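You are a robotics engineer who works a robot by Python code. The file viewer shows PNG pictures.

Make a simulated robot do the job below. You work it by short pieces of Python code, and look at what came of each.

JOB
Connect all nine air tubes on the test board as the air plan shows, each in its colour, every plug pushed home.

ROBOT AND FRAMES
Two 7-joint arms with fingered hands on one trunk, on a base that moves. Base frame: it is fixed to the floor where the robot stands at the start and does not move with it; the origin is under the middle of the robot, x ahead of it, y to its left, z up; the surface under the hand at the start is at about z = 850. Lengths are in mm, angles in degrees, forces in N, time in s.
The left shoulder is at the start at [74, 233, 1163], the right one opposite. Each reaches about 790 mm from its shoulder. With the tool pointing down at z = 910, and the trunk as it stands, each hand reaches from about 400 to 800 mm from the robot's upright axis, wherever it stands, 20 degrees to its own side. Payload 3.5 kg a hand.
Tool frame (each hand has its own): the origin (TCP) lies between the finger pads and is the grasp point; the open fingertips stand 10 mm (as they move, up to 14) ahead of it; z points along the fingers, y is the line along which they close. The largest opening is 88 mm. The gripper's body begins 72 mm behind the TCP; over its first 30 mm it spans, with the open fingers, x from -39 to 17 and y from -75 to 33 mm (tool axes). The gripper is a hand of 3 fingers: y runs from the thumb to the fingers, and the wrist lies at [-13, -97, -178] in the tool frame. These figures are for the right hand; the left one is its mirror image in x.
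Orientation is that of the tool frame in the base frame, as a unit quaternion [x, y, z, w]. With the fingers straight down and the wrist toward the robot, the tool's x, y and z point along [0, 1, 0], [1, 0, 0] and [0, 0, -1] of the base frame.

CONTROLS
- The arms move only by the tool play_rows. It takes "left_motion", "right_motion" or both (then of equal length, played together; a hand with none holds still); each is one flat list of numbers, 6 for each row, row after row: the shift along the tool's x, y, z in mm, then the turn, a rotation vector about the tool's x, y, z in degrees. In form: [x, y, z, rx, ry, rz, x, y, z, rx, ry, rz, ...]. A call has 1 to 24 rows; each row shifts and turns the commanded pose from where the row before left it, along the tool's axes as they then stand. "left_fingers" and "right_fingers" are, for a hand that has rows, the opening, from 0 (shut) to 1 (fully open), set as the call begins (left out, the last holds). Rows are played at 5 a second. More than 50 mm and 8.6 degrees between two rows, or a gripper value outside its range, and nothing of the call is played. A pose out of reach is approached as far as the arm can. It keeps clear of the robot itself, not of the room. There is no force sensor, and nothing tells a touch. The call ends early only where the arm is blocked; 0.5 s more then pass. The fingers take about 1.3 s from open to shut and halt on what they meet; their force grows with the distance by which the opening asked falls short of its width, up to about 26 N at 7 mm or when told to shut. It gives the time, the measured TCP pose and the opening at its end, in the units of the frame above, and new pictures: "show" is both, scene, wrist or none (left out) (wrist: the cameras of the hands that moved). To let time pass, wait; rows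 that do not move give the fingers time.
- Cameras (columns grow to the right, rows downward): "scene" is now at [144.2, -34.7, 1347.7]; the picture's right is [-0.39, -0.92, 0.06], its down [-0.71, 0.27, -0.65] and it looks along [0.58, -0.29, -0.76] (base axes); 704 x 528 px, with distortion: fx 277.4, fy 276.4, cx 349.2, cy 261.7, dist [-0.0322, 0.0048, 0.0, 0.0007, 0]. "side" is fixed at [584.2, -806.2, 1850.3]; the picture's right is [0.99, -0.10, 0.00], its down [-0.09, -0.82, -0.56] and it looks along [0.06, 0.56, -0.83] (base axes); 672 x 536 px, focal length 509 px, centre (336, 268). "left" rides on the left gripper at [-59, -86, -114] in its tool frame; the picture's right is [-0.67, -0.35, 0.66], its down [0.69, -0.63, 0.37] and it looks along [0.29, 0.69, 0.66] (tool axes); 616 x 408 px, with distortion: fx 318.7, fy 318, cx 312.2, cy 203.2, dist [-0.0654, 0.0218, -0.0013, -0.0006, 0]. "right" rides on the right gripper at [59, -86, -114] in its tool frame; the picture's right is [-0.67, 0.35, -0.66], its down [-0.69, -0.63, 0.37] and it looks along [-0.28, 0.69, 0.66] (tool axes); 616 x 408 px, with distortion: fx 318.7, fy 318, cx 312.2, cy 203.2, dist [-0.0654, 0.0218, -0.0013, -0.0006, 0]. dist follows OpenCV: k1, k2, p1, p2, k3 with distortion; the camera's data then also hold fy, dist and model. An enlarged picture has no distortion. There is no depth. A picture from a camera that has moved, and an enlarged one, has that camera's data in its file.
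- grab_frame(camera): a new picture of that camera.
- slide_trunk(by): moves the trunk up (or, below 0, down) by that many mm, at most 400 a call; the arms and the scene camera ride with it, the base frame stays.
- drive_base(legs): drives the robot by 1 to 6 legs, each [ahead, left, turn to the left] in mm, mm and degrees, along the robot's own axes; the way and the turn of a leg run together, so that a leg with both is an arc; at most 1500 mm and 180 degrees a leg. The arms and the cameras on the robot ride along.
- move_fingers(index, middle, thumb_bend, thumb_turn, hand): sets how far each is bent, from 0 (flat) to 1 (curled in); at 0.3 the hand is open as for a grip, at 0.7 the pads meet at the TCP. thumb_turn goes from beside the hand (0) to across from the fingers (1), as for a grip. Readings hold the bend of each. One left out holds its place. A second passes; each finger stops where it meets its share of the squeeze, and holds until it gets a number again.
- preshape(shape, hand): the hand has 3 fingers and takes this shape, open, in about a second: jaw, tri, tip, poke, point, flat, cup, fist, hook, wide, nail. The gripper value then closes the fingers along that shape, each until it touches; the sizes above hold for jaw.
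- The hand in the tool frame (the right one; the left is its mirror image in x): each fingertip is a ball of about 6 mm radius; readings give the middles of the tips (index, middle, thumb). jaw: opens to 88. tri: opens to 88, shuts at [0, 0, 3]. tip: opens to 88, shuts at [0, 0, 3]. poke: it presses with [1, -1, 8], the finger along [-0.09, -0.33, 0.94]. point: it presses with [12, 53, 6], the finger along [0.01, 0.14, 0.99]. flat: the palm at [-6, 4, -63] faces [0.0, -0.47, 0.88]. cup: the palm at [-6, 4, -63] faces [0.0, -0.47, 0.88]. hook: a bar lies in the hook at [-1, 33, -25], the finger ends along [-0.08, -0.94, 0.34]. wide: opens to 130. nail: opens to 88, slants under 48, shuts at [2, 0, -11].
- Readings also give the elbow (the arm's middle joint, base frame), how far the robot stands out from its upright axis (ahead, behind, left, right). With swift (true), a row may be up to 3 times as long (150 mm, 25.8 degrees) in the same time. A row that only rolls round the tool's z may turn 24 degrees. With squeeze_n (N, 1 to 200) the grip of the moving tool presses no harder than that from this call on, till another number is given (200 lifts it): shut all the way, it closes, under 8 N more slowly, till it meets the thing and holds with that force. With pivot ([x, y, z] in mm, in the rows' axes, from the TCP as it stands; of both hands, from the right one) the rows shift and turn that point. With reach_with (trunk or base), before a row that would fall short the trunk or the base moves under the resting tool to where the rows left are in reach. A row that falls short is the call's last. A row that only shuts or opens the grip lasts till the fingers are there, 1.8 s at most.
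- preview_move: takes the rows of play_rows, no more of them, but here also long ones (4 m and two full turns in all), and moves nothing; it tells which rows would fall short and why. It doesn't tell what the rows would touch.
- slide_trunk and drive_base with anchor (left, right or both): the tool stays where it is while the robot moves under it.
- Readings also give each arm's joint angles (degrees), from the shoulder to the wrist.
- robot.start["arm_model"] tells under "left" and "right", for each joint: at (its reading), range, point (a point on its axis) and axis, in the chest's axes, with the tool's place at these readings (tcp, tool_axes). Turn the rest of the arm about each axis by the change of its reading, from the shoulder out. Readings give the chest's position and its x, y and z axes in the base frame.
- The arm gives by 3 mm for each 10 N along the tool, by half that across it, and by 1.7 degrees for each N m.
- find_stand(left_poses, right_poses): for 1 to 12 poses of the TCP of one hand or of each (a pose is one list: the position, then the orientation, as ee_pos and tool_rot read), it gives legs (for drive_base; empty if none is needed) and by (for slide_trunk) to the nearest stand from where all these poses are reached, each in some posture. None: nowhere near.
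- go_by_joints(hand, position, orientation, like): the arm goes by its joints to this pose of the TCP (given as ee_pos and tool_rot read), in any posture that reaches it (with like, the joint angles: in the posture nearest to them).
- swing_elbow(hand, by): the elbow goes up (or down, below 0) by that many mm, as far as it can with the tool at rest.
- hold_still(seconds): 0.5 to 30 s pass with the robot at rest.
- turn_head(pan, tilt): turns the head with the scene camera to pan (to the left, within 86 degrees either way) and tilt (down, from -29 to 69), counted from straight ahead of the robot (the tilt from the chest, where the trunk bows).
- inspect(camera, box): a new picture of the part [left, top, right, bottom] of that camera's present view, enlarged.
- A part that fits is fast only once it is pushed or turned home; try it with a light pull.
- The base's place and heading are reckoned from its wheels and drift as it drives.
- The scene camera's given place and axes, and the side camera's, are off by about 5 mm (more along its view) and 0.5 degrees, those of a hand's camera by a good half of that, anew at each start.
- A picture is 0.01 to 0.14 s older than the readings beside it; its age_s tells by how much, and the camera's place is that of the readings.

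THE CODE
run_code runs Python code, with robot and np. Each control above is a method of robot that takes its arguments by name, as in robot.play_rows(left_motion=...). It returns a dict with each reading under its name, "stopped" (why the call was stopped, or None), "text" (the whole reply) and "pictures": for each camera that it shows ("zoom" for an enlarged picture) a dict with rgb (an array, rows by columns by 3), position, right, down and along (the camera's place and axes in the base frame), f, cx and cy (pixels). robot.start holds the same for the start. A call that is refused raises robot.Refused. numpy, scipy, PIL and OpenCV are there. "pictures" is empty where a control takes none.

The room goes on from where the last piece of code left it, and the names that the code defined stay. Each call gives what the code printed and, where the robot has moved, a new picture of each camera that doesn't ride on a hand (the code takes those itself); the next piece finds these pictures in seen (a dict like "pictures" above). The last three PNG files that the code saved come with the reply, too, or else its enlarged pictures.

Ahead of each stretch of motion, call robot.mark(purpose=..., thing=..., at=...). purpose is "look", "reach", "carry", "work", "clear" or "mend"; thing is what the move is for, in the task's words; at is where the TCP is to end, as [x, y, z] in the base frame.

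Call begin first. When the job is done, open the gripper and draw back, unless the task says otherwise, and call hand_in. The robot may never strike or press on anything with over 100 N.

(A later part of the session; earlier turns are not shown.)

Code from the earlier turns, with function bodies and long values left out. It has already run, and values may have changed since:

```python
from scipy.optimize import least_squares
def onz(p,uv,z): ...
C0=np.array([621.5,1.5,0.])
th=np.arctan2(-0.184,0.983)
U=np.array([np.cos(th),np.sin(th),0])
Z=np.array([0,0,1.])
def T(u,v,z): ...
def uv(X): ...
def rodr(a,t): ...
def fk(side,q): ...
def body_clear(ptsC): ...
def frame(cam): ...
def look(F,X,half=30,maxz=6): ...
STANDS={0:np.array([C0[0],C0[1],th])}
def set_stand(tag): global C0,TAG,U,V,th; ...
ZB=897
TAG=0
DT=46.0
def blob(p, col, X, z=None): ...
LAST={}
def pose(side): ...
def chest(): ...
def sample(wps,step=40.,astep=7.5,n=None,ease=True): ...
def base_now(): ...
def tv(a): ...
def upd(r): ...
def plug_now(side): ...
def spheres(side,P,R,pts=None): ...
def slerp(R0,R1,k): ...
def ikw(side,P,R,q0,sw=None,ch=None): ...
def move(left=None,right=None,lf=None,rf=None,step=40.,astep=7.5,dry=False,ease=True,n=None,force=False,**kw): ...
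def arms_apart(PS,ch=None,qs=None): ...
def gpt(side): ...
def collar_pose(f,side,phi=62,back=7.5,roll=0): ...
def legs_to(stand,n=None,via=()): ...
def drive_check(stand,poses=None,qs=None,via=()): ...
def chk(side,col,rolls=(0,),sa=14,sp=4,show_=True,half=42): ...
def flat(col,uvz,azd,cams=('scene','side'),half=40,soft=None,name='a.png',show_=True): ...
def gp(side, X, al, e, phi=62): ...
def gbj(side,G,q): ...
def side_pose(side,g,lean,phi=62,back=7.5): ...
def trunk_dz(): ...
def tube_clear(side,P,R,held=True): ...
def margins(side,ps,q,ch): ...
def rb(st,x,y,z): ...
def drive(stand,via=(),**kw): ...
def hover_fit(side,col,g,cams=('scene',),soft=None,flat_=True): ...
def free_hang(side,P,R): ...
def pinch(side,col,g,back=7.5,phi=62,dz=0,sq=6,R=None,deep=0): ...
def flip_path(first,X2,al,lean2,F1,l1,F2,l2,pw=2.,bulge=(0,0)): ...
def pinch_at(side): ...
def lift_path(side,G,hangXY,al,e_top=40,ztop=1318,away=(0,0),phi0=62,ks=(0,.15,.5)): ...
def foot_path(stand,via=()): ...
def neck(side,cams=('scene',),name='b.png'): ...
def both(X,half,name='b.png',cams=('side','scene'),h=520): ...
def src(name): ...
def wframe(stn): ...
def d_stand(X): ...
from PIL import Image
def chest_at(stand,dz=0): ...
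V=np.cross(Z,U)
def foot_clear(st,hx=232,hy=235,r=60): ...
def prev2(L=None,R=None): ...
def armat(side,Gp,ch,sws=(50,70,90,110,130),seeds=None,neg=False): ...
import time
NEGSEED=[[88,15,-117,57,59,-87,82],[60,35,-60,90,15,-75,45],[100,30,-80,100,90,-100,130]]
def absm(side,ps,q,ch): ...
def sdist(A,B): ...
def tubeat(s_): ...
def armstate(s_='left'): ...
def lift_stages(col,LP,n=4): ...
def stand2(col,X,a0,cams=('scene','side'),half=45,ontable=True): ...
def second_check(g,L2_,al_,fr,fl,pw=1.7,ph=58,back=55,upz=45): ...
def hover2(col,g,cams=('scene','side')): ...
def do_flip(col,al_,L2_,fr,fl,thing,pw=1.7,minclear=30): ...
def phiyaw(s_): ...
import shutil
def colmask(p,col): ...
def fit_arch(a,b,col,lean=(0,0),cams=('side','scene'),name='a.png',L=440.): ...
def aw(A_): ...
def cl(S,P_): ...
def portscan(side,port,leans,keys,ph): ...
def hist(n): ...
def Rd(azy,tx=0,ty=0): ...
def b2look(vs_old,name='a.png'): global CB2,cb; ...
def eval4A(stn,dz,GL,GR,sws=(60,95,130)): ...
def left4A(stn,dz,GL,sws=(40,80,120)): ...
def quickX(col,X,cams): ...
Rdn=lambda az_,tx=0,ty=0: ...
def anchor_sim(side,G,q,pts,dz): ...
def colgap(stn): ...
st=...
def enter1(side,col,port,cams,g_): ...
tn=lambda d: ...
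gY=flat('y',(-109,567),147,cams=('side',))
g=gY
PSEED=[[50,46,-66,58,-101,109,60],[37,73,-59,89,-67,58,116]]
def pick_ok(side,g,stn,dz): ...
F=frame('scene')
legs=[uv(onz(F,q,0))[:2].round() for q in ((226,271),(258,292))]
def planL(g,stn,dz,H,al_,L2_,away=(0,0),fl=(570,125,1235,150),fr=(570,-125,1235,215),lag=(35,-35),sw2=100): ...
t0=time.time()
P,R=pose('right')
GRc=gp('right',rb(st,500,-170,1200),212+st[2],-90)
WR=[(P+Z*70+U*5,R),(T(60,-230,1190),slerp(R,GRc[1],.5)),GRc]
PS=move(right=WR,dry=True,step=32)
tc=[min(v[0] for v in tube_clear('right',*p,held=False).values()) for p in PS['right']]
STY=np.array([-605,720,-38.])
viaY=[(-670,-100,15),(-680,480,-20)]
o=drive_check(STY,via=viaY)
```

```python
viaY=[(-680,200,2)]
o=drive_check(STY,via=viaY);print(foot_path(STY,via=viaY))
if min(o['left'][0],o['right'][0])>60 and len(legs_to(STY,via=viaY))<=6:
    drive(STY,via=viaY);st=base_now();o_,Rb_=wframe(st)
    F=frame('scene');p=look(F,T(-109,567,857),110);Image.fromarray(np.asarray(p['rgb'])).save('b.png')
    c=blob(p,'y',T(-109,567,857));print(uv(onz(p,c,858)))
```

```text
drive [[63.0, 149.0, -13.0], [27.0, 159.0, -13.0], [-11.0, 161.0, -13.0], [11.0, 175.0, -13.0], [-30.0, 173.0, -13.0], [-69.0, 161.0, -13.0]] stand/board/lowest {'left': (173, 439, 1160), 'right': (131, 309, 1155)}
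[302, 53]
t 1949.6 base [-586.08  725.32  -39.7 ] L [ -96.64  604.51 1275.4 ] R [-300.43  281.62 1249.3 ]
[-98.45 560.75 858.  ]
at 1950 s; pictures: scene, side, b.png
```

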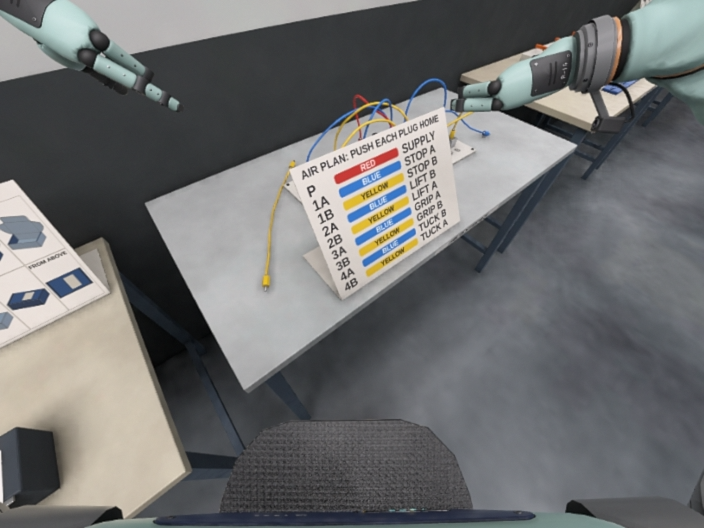

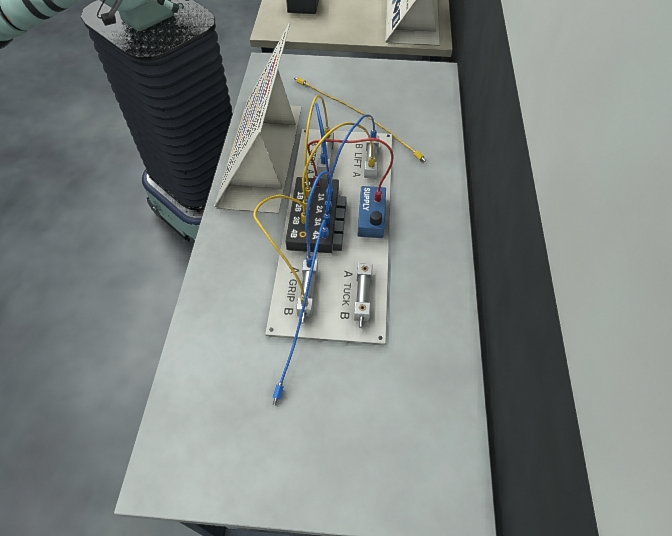

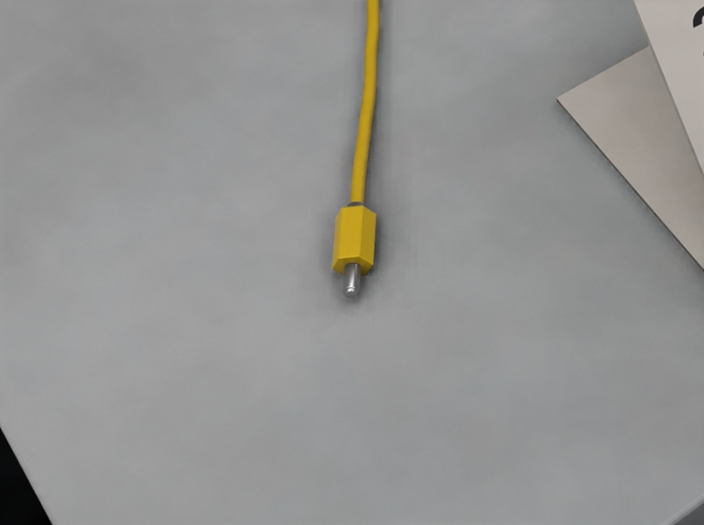

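```python
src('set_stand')
def corner(F,X):
    p=look(F,X,45);return p
Wp=np.array([onz(p,c,858),onz(F,(246,392),849.4),onz(F,(145.5,204),849.4)])[:,:2];Tp=np.array([[-109,567],[-297,715],[385,715.]]);print([uv(np.r_[w,850])[:2].round() for w in Wp])
s=least_squares(lambda x:(((Tp@rodr(Z,x[2])[:2,:2].T+x[:2])-Wp)*np.array([[3],[1],[.7]])).ravel(),np.r_[C0[:2],th]);print(s.fun.round(1),np.degrees(s.x[2]-th))
STANDS[TAG]=s.x.copy();set_stand(TAG);st=base_now();o_,Rb_=wframe(st);Rth=rodr(Z,th);print(st)
g=flat('y',(-109,567),147,cams=('scene',));gY=g
G=collar_pose(g,'left',63);HV=(G[0]+Z*30,G[1]);P,R=pose('left')
WL=[(P*.6+G[0]*.4+Z*10,slerp(R,G[1],.5)),(G[0]+Z*120,slerp(R,G[1],.92)),HV]
GRw=gp('right',(-250,540,1215),170,-90,58);WR=[GRw]
PS=move(left=WL,right=WR,dry=True,step=32);print(prev2(WL,WR*3))
HY=(-165,660);al=165;LP=lift_path('left',G,HY,al,39,1312,(25,25));ql=margins('left',PS['left'],LAST['left_joint angles'],chest())[1];qr=margins('right',PS['right'],LAST['right_joint angles'],chest())[1]
print(margins('left',sample([HV,G]+LP,40,9),ql,chest()),'apart',arms_apart({'left':sample([HV,G]+LP,40,9),'right':[GRw]},chest(),{'left':ql,'right':qr}),'if right stays',arms_apart({'left':sample([HV,G]+LP,40,9)},chest(),{'left':ql,'right':np.array(LAST['right_joint angles'])}))
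```

```text
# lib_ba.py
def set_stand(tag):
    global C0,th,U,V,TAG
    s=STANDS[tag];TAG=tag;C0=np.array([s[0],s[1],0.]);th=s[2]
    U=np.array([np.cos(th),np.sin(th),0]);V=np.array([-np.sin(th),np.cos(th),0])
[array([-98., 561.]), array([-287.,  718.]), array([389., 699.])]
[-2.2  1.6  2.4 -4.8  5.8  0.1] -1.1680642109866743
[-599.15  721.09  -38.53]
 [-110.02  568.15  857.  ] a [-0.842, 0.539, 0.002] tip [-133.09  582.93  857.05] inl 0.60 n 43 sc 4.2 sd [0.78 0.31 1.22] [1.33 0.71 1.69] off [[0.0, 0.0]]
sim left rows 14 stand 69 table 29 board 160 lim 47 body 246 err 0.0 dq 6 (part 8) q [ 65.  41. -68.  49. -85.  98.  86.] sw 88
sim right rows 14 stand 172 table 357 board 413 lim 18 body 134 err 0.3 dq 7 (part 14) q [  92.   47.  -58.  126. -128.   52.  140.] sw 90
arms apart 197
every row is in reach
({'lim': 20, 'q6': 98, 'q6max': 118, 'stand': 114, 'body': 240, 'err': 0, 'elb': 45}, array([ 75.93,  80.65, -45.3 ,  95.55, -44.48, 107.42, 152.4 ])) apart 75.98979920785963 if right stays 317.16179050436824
at 1954 s; pictures: scene, side, a.png
```

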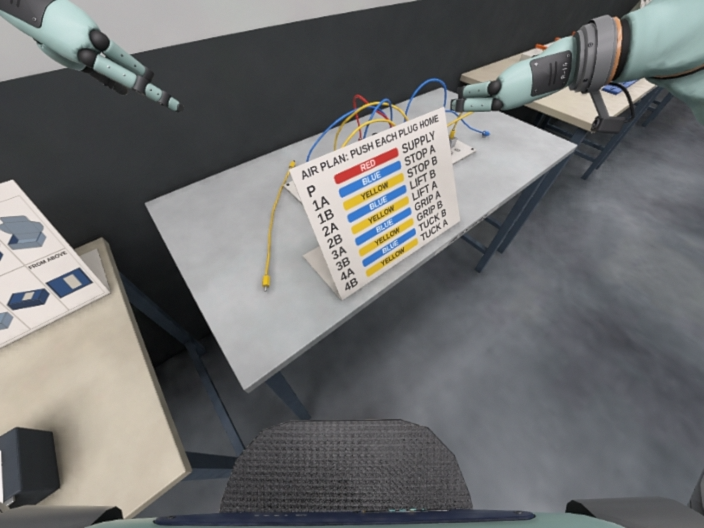

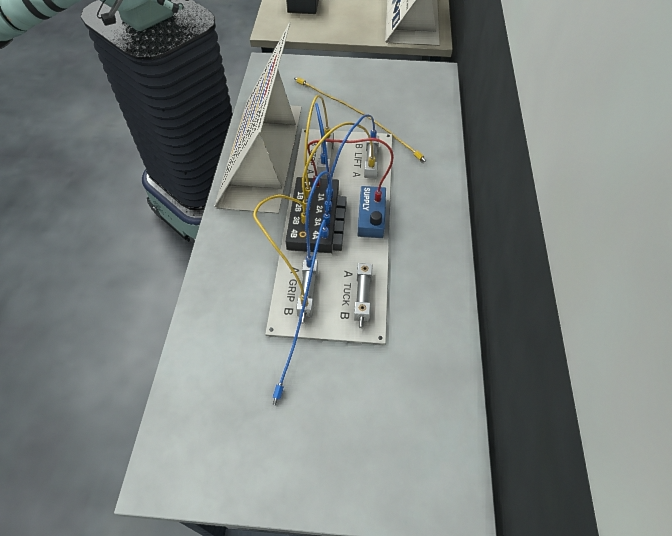

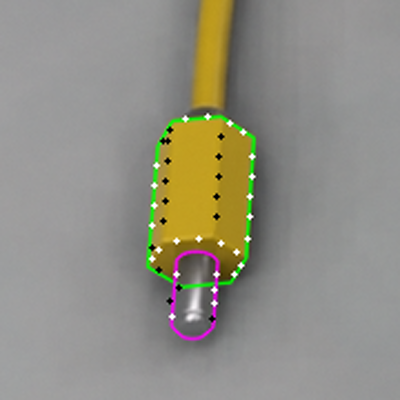

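```python
move(left=WL,step=32,lf=0.25)
g1=hover_fit('left','y',g,cams=('scene',));dd=tv(g1['X']-g['X']);print(dd,LAST['left_fingertips']);shutil.copy('a.png','c.png')
if np.linalg.norm(dd)<4 and g1['inl']>0.6:
    G=collar_pose(g1,'left',62)
    gL=pinch('left','y',g1,R=G[1],dz=-1.0,sq=6);neck('left')
```

```text
left t 1959.9 at [-95.34 555.87 879.4 ] miss [0.99 0.03 1.36] 0.31 deg grip 21.6 q [ 65  42 -68  51 -84  97  86] elbow [-129.  813. 1121.]
 [-110.17  568.89  857.52] a [-0.845, 0.535, 0.005] tip [-133.32  583.55  857.65] inl 0.71 n 72 sc 17.3 sd [0.23 0.25 0.55] [0.72 0.44 1.11] off [[0.0, 0.0], [0.7, -0.2]]
[-0.14  0.74  0.52] [[-1.7, 17.2, -10.3], [8.5, -3.8, -38.5], [-2.0, -17.5, -12.4]]
left t 1961.2 at [-96.76 556.54 847.9 ] miss [-0.2  -0.19  0.35] 0.26 deg grip 21.6 q [ 64  37 -69  43 -84  98  82] elbow [-139.  797. 1104.]
[[-2.7, 5.2, -10.0], [8.6, -3.5, -40.9], [-2.5, -10.2, -10.6]]
 [-110.93  569.64  858.14] a [-0.817, 0.576, 0.031] tip [-133.32  585.42  858.98] inl 0.85 n 33 sc 11.8 sd [0.29 0.65 0.92] [2.45 1.81 0.96] off [[0.0, 0.0]]
  centre [-21.53  -3.55  -0.27] phi 63.5 yaw -3.0 off-flat 30 tips in plug [[7.6, 0.5, -21.6], [-7.8, 0.5, -21.3]] inl 0.85 n 33
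  tube at [-2.8 -2.4 -9.6]
at 1963 s; pictures: scene, side, c.png, a.png, b.png
```

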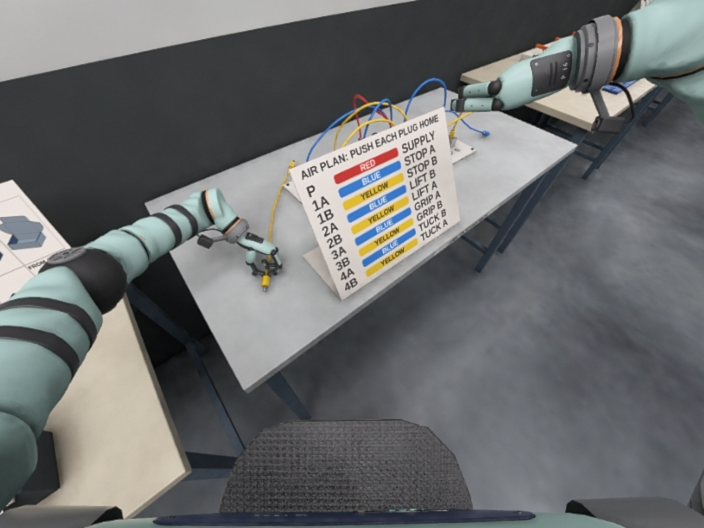

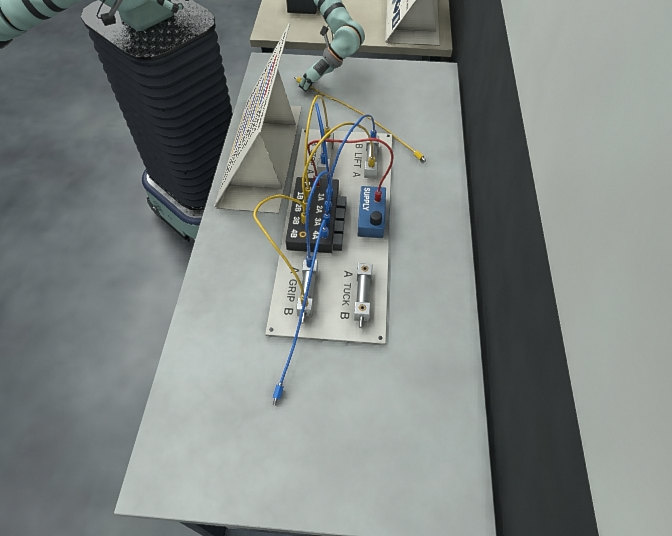

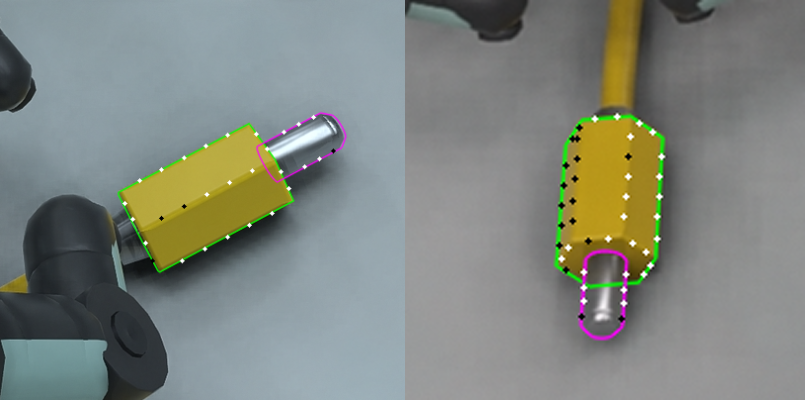

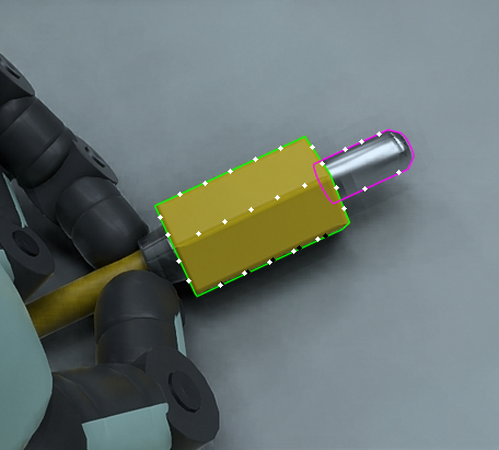

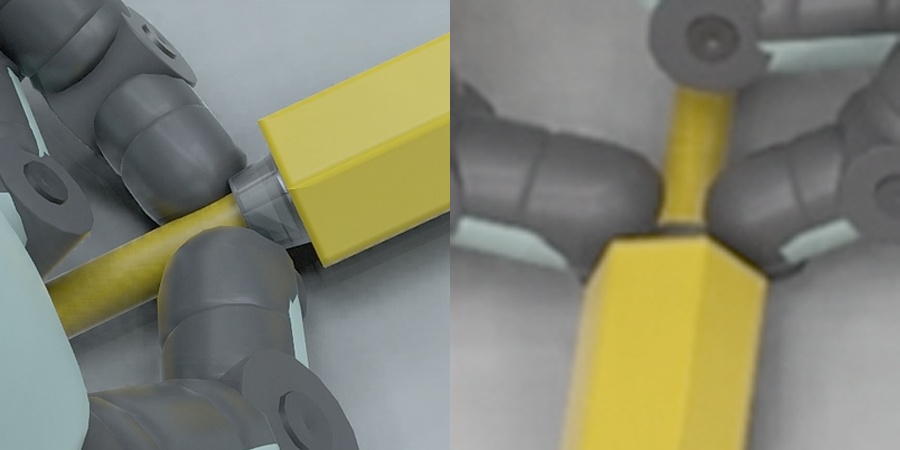

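```python
LP=lift_path('left',pose('left'),HY,al,39,1312,(35,45))
robot.mark(purpose='carry',thing='yellow tube (4B - TUCK A)',at=LP[4][0].tolist())
print(prev2(LP))
for i,(W_,stp,kw) in enumerate(((LP[:1],9,dict(squeeze_n=9)),(LP[1:3],22,{}),(LP[3:4],18,{}))):
    move(left=W_,step=stp,**kw);g_=chk('left','y',rolls=(0,20,40));ta=tubeat('left');print('  tube at',ta,LAST['left_fingertips'][::2])
    if i==1: both(T(150,380,860),150,'c.png',h=400)
    if ta[2]>-5.5 or g_['inl']<0.5: print('GRIP DOUBTFUL');break
both(T(60,480,880),220,'b.png',h=450)
tp=free_hang('left',*LP[4]);print('free tip',uv(tp),'vs table',tp[2]-(ZB-DT))
```

```text
every row is in reach
left t 1964.1 at [-92.08 569.06 875.  ] miss [ 0.17  1.12 -1.16] 0.27 deg grip 1.1 q [ 65  42 -69  49 -84 100  85] elbow [-130.  817. 1116.]
 [-106.08  582.34  884.96] a [-0.802, 0.596, 0.038] tip [-128.05  598.68  886.01] inl 0.91 n 34 sc 9.6 sd [0.36 0.8  1.18] [3.03 2.13 1.21] off [[0.0, 0.0]]
  centre [-21.37  -3.83   0.54] phi 63.0 yaw -4.5 off-flat 29 tips in plug [[7.3, 1.0, -22.1], [-8.1, 1.3, -21.3]] inl 0.91 n 34
  tube at [-2.7 -2.2 -9. ] [[-2.7, 5.2, -10.0], [-2.5, -10.2, -10.6]]
left t 1967.0 at [-114.16  653.72 1074.9 ] miss [1.39 0.3  1.81] 0.23 deg grip 1.0 q [ 69  66 -65  73 -71 120 105] elbow [-111.  914. 1200.]
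 [-124.01  663.03 1092.87] a [-0.76, 0.445, 0.474] tip [-144.83  675.22 1105.85] inl 0.79 n 34 sc 9.8 sd [0.81 0.66 1.27] [3.34 1.57 1.24] off [[0.0, 0.0]]
  centre [-22.04  -4.52  -0.32] phi 64.6 yaw -5.8 off-flat -29 tips in plug [[4.2, -5.3, -21.4], [-3.3, 7.2, -21.4]] inl 0.79 n 34
  tube at [-3.2 -2.4 -9.3] [[-3.8, 4.3, -9.9], [-2.5, -10.2, -10.6]]
left t 1969.3 at [-176.47  665.12 1213.  ] miss [ 0.26 -0.09 -1.13] 0.19 deg grip 1.0 q [ 71  80 -54  93 -51 108 137] elbow [-128.  973. 1244.]
 [-184.65  671.6  1232.96] a [-0.734, 0.279, 0.619] tip [-204.76  679.25 1249.92] inl 0.71 n 34 sc 9.2 sd [0.89 0.72 1.19] [3.38 1.55 1.3 ] off [[0.0, 0.0]]
  centre [-22.12  -4.19  -0.51] phi 65.3 yaw -4.7 off-flat -29 tips in plug [[4.3, -5.3, -21.2], [-3.3, 7.1, -21.5]] inl 0.71 n 34
  tube at [-3.1 -2.5 -9.3] [[-3.8, 4.3, -9.9], [-2.5, -10.2, -10.6]]
free tip [-160.84  652.86  838.16] vs table -11.202828647673186
at 1971 s; pictures: scene, side, c.png, a.png, b.png
```

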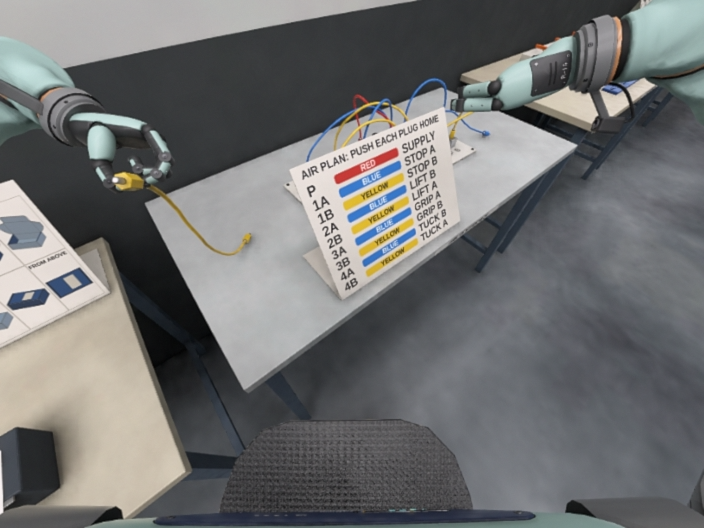

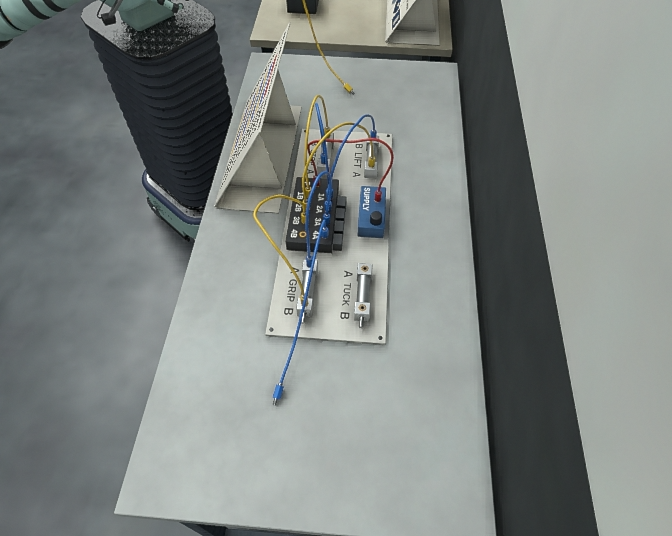

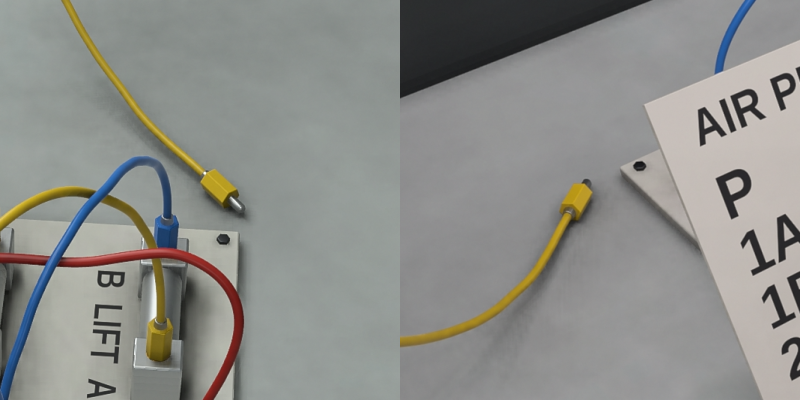

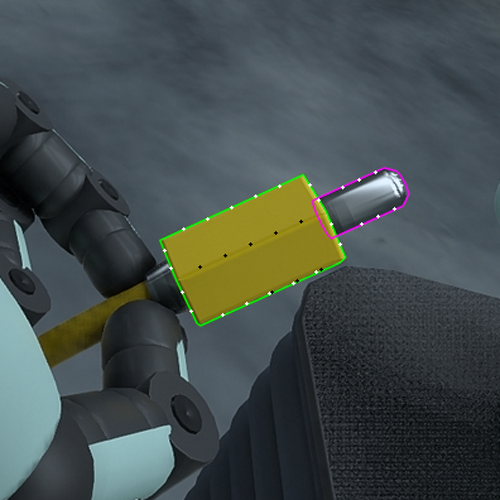

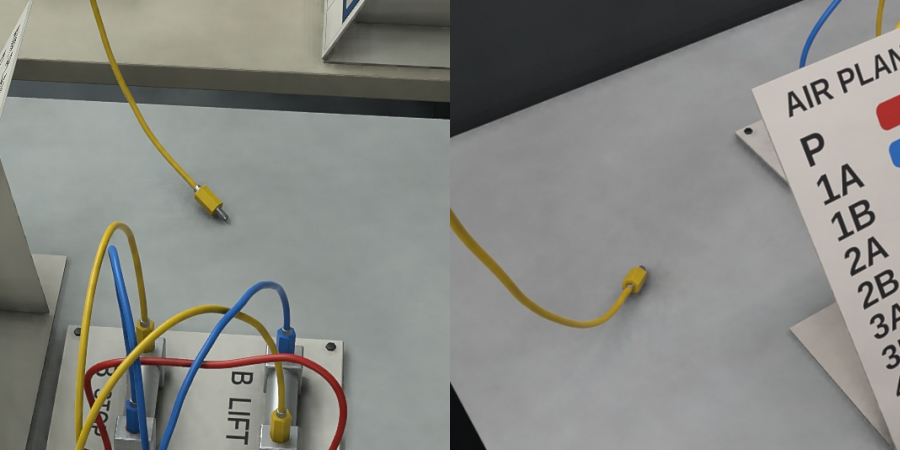

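```python
print(pinch_at('left'),[uv(p[0]) for p in LP]);print(LAST['left_joint angles'],LAST['right_joint angles'],trunk_dz(),st)
tp=free_hang('left',*pose('left'));print(uv(tp))
F=frame('scene');Image.fromarray(np.asarray(F['rgb'])).save('c.png')
both(T(-50,580,950),260,'b.png',h=520)
```

```text
[-168.83  666.17 1218.88] [array([-92.22, 567.93, 876.16]), array([-86.95, 610.13, 951.68]), array([-115.54,  653.39, 1073.09]), array([-176.73,  665.2 , 1214.13]), array([-213.59,  669.91, 1306.64])]
[70.9, 80.0, -53.6, 93.1, -50.8, 107.9, 136.8] [66.5, 75.2, -32.8, 105.2, -67.8, 61.2, 60.1] 59.0 [-599.15  721.09  -38.53]
[-120.46  647.26  746.56]
at 1971 s; pictures: c.png, b.png
```

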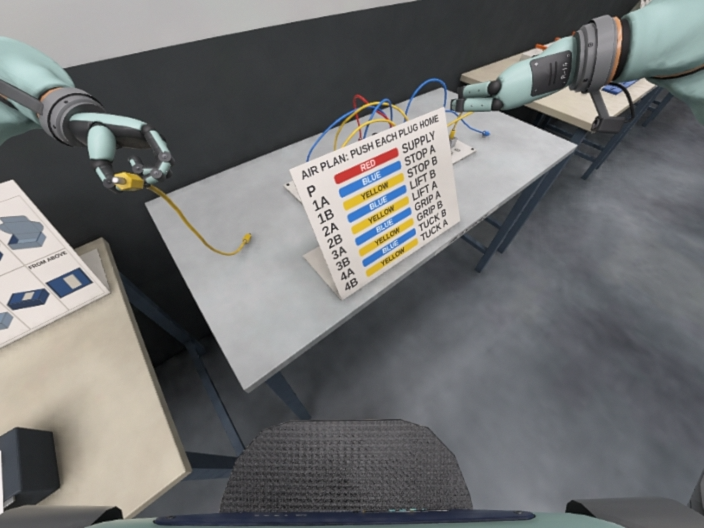

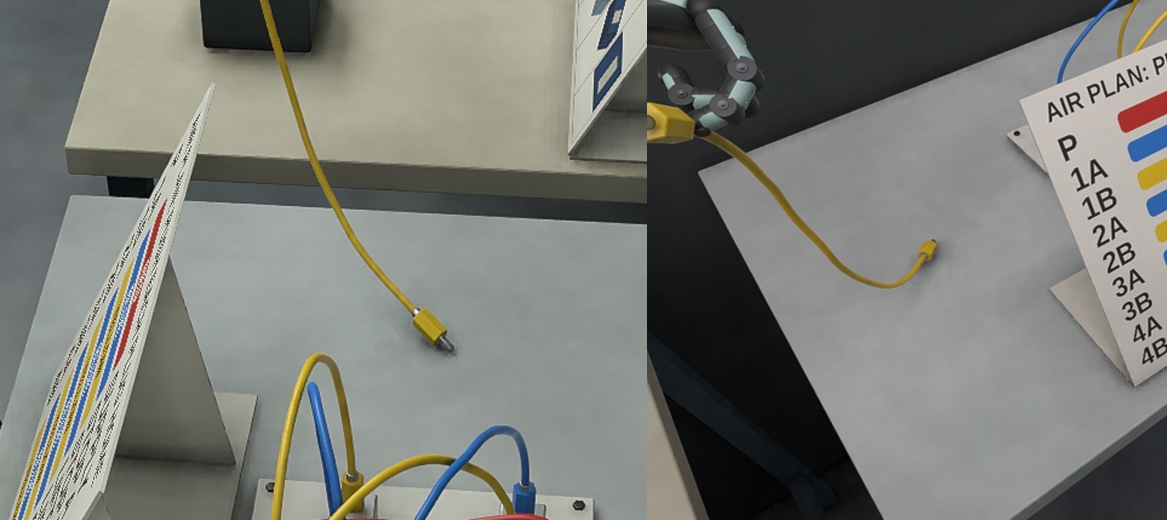

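```python
TOP=(LP[4][0]+Z*5,LP[4][1])
print(prev2([(TOP[0]-Z*35,TOP[1])]))
robot.mark(purpose='carry',thing='yellow tube (4B - TUCK A)',at=(TOP[0]-Z*5).tolist())
move(left=[(TOP[0]-Z*35,TOP[1])],step=12)
g_=chk('left','y',rolls=(0,20,40),show_=False);print(tubeat('left'),phiyaw('left'))
tp=free_hang('left',*TOP);print('free tip at top',uv(tp),tp[2]-(ZB-DT))
both(T(-70,600,900),170,'b.png',h=500)
idx=[n for n in range(780,850) if 'stand2(' in hist(n) or 'second_check(' in hist(n)];print(idx)
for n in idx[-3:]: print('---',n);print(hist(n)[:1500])
```

```text
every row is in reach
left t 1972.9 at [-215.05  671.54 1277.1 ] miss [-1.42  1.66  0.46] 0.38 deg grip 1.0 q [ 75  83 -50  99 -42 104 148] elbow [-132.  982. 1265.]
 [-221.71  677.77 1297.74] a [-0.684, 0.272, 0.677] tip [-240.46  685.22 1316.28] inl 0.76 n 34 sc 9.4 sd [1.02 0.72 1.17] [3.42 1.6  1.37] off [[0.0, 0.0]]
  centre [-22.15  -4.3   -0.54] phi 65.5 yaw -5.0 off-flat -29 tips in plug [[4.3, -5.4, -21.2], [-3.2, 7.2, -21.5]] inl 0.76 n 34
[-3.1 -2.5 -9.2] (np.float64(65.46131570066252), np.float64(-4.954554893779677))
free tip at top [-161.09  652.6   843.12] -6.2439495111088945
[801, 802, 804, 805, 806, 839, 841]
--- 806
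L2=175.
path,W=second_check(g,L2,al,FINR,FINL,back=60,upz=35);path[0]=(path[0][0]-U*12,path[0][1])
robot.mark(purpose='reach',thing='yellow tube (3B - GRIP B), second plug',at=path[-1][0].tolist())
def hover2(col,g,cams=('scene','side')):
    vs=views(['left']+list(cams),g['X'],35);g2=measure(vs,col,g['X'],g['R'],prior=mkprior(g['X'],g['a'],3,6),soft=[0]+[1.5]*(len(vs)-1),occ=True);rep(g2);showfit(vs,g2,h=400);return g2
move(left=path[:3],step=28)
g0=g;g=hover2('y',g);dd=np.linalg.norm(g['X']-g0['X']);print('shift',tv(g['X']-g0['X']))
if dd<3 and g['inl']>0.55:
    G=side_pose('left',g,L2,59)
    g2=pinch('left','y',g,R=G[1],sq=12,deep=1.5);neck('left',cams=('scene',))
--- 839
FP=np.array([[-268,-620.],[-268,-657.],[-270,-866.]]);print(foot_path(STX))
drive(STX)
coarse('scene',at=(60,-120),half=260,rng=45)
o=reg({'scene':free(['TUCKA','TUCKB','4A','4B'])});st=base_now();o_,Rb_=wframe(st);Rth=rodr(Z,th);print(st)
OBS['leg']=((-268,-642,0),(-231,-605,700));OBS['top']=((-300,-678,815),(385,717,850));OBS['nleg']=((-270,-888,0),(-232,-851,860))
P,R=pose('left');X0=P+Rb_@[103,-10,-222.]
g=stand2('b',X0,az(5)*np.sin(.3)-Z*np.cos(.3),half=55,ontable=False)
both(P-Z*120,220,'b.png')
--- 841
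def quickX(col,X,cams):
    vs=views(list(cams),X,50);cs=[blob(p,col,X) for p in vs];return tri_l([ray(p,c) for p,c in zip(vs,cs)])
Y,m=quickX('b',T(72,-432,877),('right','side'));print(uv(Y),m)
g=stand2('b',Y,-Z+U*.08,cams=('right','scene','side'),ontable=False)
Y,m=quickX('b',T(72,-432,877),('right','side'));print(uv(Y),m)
at 1973 s; pictures: scene, side, b.png
```

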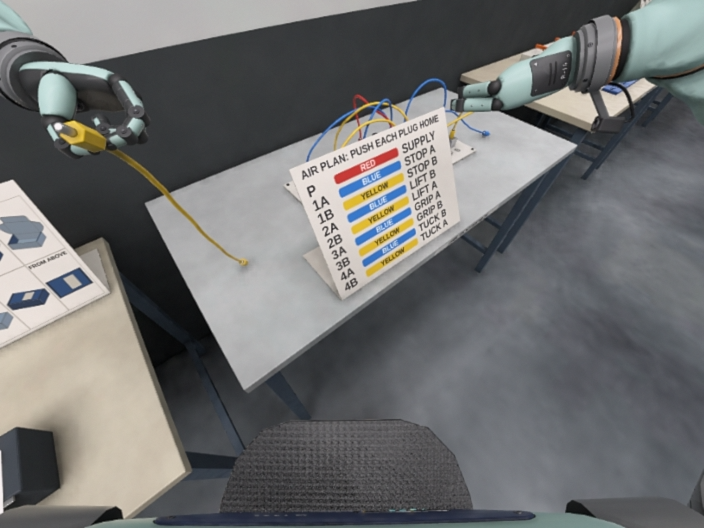

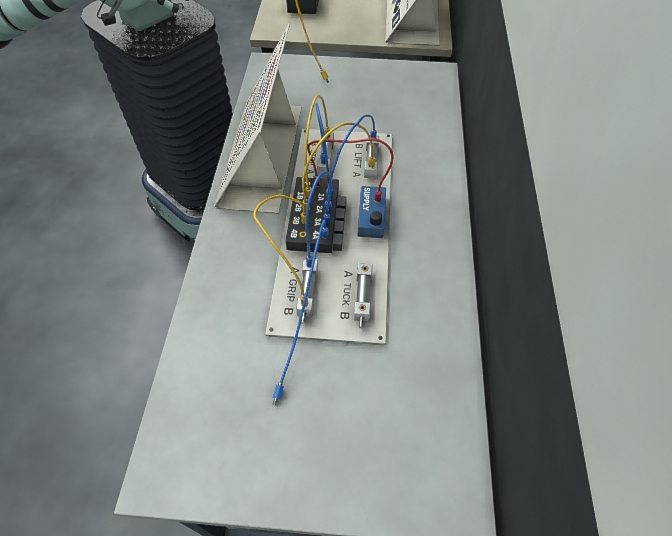

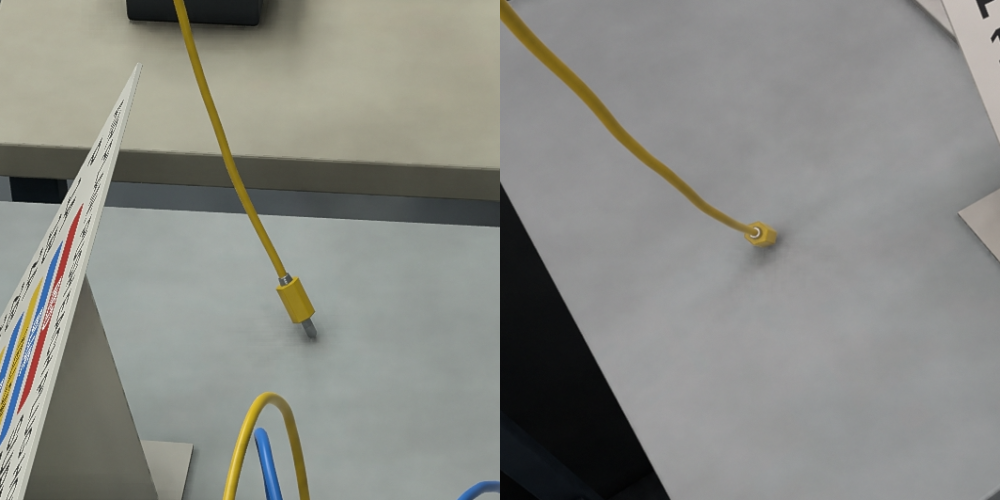

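```python
Y,m=quickX('y',T(-30,580,872),('scene','side'));print(uv(Y),m)
move(left=[(TOP[0]-Z*7,TOP[1])],step=8)
Y,m=quickX('y',Y+T(-40,20,5)-T(0,0,0),('scene','side'));print(uv(Y),m)
both(Y+Z*20,110,'b.png',h=500)
g=stand2('y',Y,-Z+U*.15-V*.08,cams=('scene','side'))
```

```text
[-39.11 582.63 872.18] [2.2, 2.2]
left t 1974.3 at [-213.31  670.08 1303.7 ] miss [ 0.28  0.16 -0.94] 0.26 deg grip 1.0 q [ 78  82 -49  96 -42 106 151] elbow [-131.  974. 1274.]
[-103.65  621.75  872.28] [1.3, 1.3]
 [-102.99  621.88  876.11] a [0.161, -0.07, -0.984] tip [-98.57 619.96 849.14] inl 0.33 n 72 sc 3.8 sd [0.78 0.45 0.94] [0.76 0.65 1.61] off [[0.0, 0.0], [-0.1, -0.1]]
tilt 10 toward az -24
at 1974 s; pictures: scene, side, b.png, a.png
```

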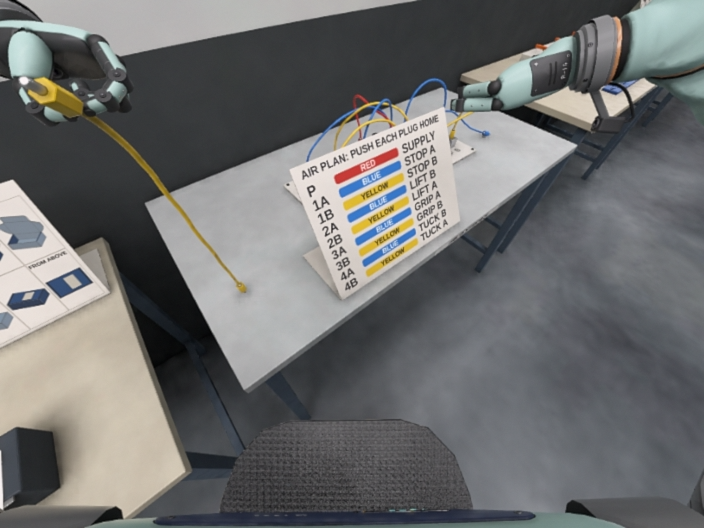

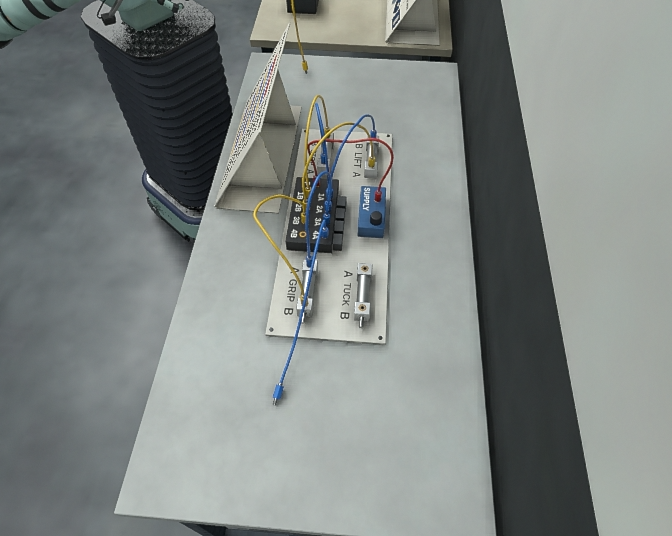

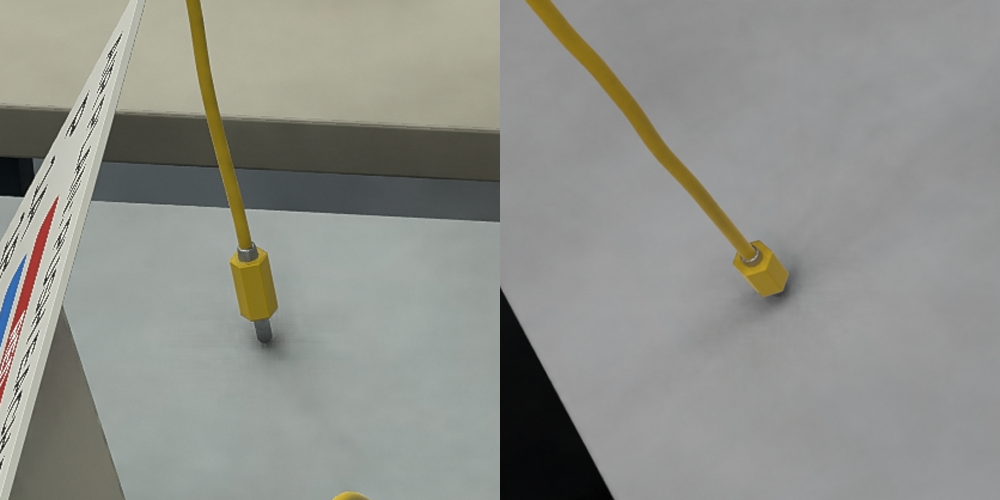

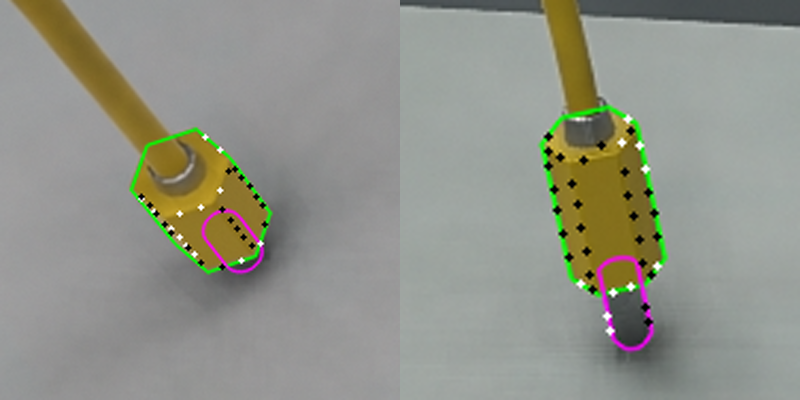

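```python
t0=time.time();gS=g;ch=chest();q1=np.array(LAST['left_joint angles'],float);hd=st[2]
def plan2R(L2_,fl=(570,125,1250,150),fr=(570,-125,1250,215),sw=100,neg=True,pw=1.8,bulge=(-20,0),g=None):
    g=g or gS;G=side_pose('right',g,L2_,58)
    r=armat('right',G,ch,neg=True,seeds=NEGSEED[:1],sws=(sw,)) if neg else armat('right',G,ch,seeds=[[60,35,-50,75,-60,50,30]],sws=(sw,))
    if r is None: return None
    W=flip_path('left',uv(G[0]+G[1]@gpt('right')),al,L2_,rb(st,*fl[:3]),fl[3]+hd,rb(st,*fr[:3]),fr[3]+hd,pw=pw,bulge=bulge)
    S0={'left':pose('left'),'right':G};N=max(len(sample([S0[k]]+W[k],45,10)) for k in W);PS={k:sample([S0[k]]+W[k],45,10,N) for k in W}
    ml,qa=margins('left',PS['left'],q1,ch);mr,qb=margins('right',PS['right'],r[1],ch);ap=arms_apart(PS,ch,{'left':q1,'right':r[1]})
    print(L2_,sw,neg,r[1].round().astype(int).tolist(),r[2],'\n   L',tuple(ml.values()),qa.round().astype(int).tolist(),'R',tuple(mr.values()),qb.round().astype(int).tolist(),'apart %.0f'%ap)
    return G,r[1],W,qa,qb
for L2_ in (160,170,180):
    for sw in (85,105):
        for neg in (True,False): plan2R(L2_,sw=sw,neg=neg)
print(time.time()-t0)
```

```text
160 85 True [69, 4, -89, 77, -10, -37, 26] {'lim': 27, 'stand': 93, 'body': 146, 'elb': 76, 'q6': 36, 'sw': 85} 
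   L (22, 64, 113, 131, 237, 0, 89) [75, 61, -39, 89, -77, 64, 60] R (27, -38, 53, 31, 155, 0, 81) [125, 66, -120, 85, 2, 53, 8] apart 163
160 105 True [81, 3, -103, 77, -11, -42, 49] {'lim': 25, 'stand': 94, 'body': 156, 'elb': 76, 'q6': 42, 'sw': 105} 
   L (22, 64, 113, 131, 237, 0, 89) [75, 61, -39, 89, -77, 64, 60] R (28, -42, 51, 31, 163, 0, 81) [112, 69, -99, 85, -17, 51, 22] apart 163
170 85 True [69, 7, -88, 76, -9, -22, 13] {'lim': 29, 'stand': 70, 'body': 155, 'elb': 75, 'q6': 21, 'sw': 85} 
   L (22, 64, 113, 131, 237, 0, 89) [75, 61, -39, 89, -77, 64, 60] R (30, -24, 52, 29, 164, 0, 80) [123, 67, -117, 85, 0, 52, 10] apart 163
170 105 True [81, 6, -102, 76, -23, -28, 48] {'lim': 28, 'stand': 70, 'body': 164, 'elb': 75, 'q6': 27, 'sw': 105} 
   L (22, 64, 113, 131, 237, 0, 89) [75, 61, -39, 89, -77, 64, 60] R (31, -28, 52, 29, 171, 0, 80) [108, 70, -93, 85, -23, 52, 27] apart 163
180 85 True [69, 8, -86, 73, 16, -7, -24] {'lim': 31, 'stand': 45, 'body': 161, 'elb': 72, 'q6': 7, 'sw': 85} 
   L (22, 64, 113, 131, 237, 0, 89) [75, 61, -39, 89, -77, 64, 60] R (14, -13, 56, 27, 170, 0, 77) [132, 62, -133, 85, 15, 56, -2] apart 164
180 105 True [81, 7, -100, 73, -49, -13, 61] {'lim': 30, 'stand': 45, 'body': 168, 'elb': 72, 'q6': 13, 'sw': 105} 
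   L (22, 64, 113, 131, 237, 0, 89) [75, 61, -39, 89, -77, 64, 60] R (33, -15, 54, 27, 176, 0, 77) [98, 69, -76, 85, -38, 54, 36] apart 164
2.3630483150482178
at 1974 s; pictures: none, as the robot has not moved
```

```python
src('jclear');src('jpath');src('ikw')
t0=time.time()
for pw,b in ((2.6,(-20,40)),(3.2,(-30,50))):
    r=plan2R(163,sw=100,pw=pw,bulge=b,fr=(550,-115,1260,215),fl=(560,135,1260,150))
G,qG,W,qa,qb=r
qr=np.array(LAST['right_joint angles'],float);pc,Rc=chest()
X,Rp=plug_now('left');TUBE=np.array([X-Rp[:,2]*20+(gS['X']-(X-Rp[:,2]*20))*k for k in np.linspace(0,1,30)])
for back_,up_ in ((70,40),(90,90),(110,150)):
    WT=(G[0]-G[1][:,2]*back_+Z*up_,G[1]);qW=ikw('right',*WT,qG,100);out=[]
    for k in np.linspace(0,1,11):
        q=qr+(qW-qr)*k;Pk,Rk,pts=fk('right',q)[:3];Pw=Rc@Pk+pc;S=spheres('right',Pw,Rc@Rk,pts@Rc.T+pc)
        SLf=spheres('left',*pose('left'),fk('left',q1)[2]@Rc.T+pc)
        out.append((uv(Pw).round().astype(int).tolist(),int((d_stand(S[:,:3])-S[:,3]).min()),int((np.linalg.norm(S[:,None,:3]-TUBE[None],axis=2)-S[:,3:4]).min()),int(sdist(S,SLf))))
    print(back_,up_,qW.round().tolist());print(out)
print(time.time()-t0)
```

```text
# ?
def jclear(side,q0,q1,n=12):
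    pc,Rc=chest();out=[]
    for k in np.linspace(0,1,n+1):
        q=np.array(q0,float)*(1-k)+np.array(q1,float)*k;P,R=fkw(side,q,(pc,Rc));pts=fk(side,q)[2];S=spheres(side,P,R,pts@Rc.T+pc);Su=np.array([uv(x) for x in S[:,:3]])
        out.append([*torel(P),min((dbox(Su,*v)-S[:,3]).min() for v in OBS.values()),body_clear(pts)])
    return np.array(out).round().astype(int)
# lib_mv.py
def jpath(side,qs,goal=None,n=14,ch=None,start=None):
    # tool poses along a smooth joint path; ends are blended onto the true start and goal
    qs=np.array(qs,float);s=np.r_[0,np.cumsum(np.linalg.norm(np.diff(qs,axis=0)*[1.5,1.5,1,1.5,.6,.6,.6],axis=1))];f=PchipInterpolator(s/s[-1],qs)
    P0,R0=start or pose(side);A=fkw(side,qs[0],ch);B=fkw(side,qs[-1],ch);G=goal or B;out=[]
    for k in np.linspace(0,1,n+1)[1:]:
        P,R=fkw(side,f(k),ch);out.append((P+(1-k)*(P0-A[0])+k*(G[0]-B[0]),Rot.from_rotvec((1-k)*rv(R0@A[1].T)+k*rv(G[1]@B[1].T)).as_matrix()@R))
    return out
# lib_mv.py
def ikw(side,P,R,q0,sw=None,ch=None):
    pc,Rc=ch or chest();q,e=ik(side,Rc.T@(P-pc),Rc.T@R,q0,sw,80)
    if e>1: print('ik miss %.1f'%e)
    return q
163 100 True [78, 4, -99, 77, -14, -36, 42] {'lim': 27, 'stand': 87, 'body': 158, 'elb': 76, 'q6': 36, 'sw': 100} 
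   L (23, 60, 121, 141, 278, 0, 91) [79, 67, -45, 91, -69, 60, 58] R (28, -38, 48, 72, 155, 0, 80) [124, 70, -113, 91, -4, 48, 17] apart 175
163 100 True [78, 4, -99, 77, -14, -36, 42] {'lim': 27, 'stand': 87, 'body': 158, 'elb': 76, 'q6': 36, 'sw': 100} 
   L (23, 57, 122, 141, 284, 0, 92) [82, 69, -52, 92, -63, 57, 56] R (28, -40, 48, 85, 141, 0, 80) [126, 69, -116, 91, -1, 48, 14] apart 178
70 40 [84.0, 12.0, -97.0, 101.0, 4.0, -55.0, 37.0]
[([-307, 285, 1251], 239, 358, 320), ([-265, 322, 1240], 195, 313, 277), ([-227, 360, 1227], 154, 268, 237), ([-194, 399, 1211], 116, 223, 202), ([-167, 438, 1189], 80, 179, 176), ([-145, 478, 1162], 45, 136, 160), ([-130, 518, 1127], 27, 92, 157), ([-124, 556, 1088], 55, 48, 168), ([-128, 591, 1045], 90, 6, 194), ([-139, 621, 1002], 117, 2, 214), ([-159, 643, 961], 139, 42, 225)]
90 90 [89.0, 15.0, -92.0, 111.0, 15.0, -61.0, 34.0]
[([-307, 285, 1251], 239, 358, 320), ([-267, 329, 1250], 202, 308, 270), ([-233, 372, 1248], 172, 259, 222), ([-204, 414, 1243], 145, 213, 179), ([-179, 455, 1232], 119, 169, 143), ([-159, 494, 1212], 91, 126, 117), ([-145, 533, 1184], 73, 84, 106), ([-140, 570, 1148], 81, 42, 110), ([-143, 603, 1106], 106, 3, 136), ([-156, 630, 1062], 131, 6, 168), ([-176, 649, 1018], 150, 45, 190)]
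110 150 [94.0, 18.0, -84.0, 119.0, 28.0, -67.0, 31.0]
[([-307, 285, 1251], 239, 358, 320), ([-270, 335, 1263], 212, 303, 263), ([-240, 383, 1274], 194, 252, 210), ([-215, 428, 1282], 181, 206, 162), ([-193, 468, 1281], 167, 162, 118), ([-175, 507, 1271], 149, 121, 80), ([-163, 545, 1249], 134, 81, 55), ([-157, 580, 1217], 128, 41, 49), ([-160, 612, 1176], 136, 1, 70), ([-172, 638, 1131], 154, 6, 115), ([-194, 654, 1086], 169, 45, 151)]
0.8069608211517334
at 1974 s; pictures: none, as the robot has not moved
```

```python
t0=time.time();SLf=spheres('left',*pose('left'),fk('left',q1)[2]@Rc.T+pc)
def jtest(WT,qW):
    out=[]
    for k in np.linspace(0,1,13):
        q=qr+(qW-qr)*k;Pk,Rk,pts=fk('right',q)[:3];Pw=Rc@Pk+pc;S=spheres('right',Pw,Rc@Rk,pts@Rc.T+pc)
        out.append((int((d_stand(S[:,:3])-S[:,3]).min()),int((np.linalg.norm(S[:,None,:3]-TUBE[None],axis=2)-S[:,3:4]).min()),int(sdist(S,SLf)),int(body_clear(pts))))
    return np.array(out).min(0)
for X_,L_ in (((-215,620,1010),163),((-240,620,1020),163),((-225,600,1030),170),((-250,630,1000),163),((-230,640,1000),163),((-235,600,1000),172)):
    Rw=side_pose('right',gS,L_,58)[1];WT=(T(*X_),Rw);qW=ikw('right',*WT,qG,100)
    H=(G[0]-G[1][:,2]*20,G[1]);PA=sample([WT,(G[0]-G[1][:,2]*60+Z*15,G[1]),H,G],25,8);m,qe=absm('right',PA,qW,chest())
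    print(X_,L_,qW.round().tolist(),jtest(WT,qW),tuple(m.values()),qe.round().tolist())
print(uv(G[0]),tv(G[1][:,2]),time.time()-t0)
```

```text
(-215, 620, 1010) 163 [86.0, 22.0, -94.0, 121.0, 11.0, -64.0, 36.0] [ 80  34 122  77] (26, 36, 63, 88, 80, 0, 77) [77.0, 4.0, -98.0, 77.0, -14.0, -36.0, 41.0]
(-240, 620, 1020) 163 [86.0, 24.0, -94.0, 127.0, 13.0, -70.0, 38.0] [ 96  48 112  57] (20, 36, 68, 88, 61, 0, 77) [78.0, 4.0, -99.0, 77.0, -14.0, -36.0, 43.0]
(-225, 600, 1030) 170 [86.0, 31.0, -91.0, 125.0, 11.0, -51.0, 26.0] [ 92  58 127  98] (21, 33, 56, 87, 94, 0, 77) [73.0, 5.0, -93.0, 77.0, -12.0, -34.0, 31.0]
(-250, 630, 1000) 163 [85.0, 21.0, -98.0, 126.0, 11.0, -73.0, 41.0] [ 90  45 122  45] (20, 37, 71, 88, 52, 0, 76) [80.0, 4.0, -101.0, 76.0, -14.0, -37.0, 46.0]
(-230, 640, 1000) 163 [86.0, 19.0, -96.0, 122.0, 11.0, -70.0, 40.0] [ 83  32 117  54] (25, 37, 68, 88, 62, 0, 76) [79.0, 4.0, -101.0, 76.0, -14.0, -37.0, 45.0]
(-235, 600, 1000) 172 [83.0, 31.0, -95.0, 124.0, 4.0, -48.0, 27.0] [ 80  69 151  98] (22, 34, 54, 87, 95, 0, 77) [73.0, 5.0, -94.0, 77.0, -12.0, -34.0, 33.0]
[-96.73 623.49 894.72] [ 0.88 -0.28 -0.37] 0.6935019493103027
at 1974 s; pictures: none, as the robot has not moved
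```

```python
L2=163.;G=side_pose('right',gS,L2,58);WT=(T(-235,600,1000),side_pose('right',gS,172,58)[1]);qW=ikw('right',*WT,qG,100)
robot.mark(purpose='reach',thing='yellow tube (4B - TUCK A), second plug',at=G[0].tolist())
gbj('right',WT,qW);armstate('right')
WA=[(G[0]-G[1][:,2]*65+Z*15,G[1]),(G[0]-G[1][:,2]*32,G[1])];t=prev2(None,WA);print(t)
if t.startswith('every') and LAST['right_joint angles'][5]<-10:
    move(right=WA,step=24,rf=0.25)
    Y,m=quickX('y',gS['X'],('right','scene'));print(uv(Y),m)
    g=stand2('y',Y,gS['a'],cams=('right','scene'));print(tv(g['X']-gS['X']),LAST['right_fingertips'])
```

```text
right t 1977.3 at [-234.92  599.9   999.9 ] q [ 81  32 -93 125   6 -49  23] elbow [-514.  276. 1160.]
right sw 98 stand 114
every row is in reach
right t 1979.2 at [-125.15  633.83  907.3 ] miss [-0.08  1.38  0.63] 0.24 deg grip 21.1 q [ 71   8 -92  88  -6 -42  27] elbow [-470.  372. 1085.]
[-104.69  622.8   876.38] [0.3, 0.3]
 [-102.55  623.59  877.24] a [0.145, -0.07, -0.987] tip [-98.57 621.67 850.2 ] inl 0.62 n 55 sc 9.8 sd [1.24 0.29 0.3 ] [1.11 0.64 1.32] off [[0.0, 0.0], [1.9, -0.0]]
tilt 9 toward az -26
[0.44 1.71 1.14] [[1.5, 16.9, -10.3], [-6.9, -3.2, -39.8], [2.4, -17.9, -10.5]]
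at 1979 s; pictures: scene, side, a.png
```

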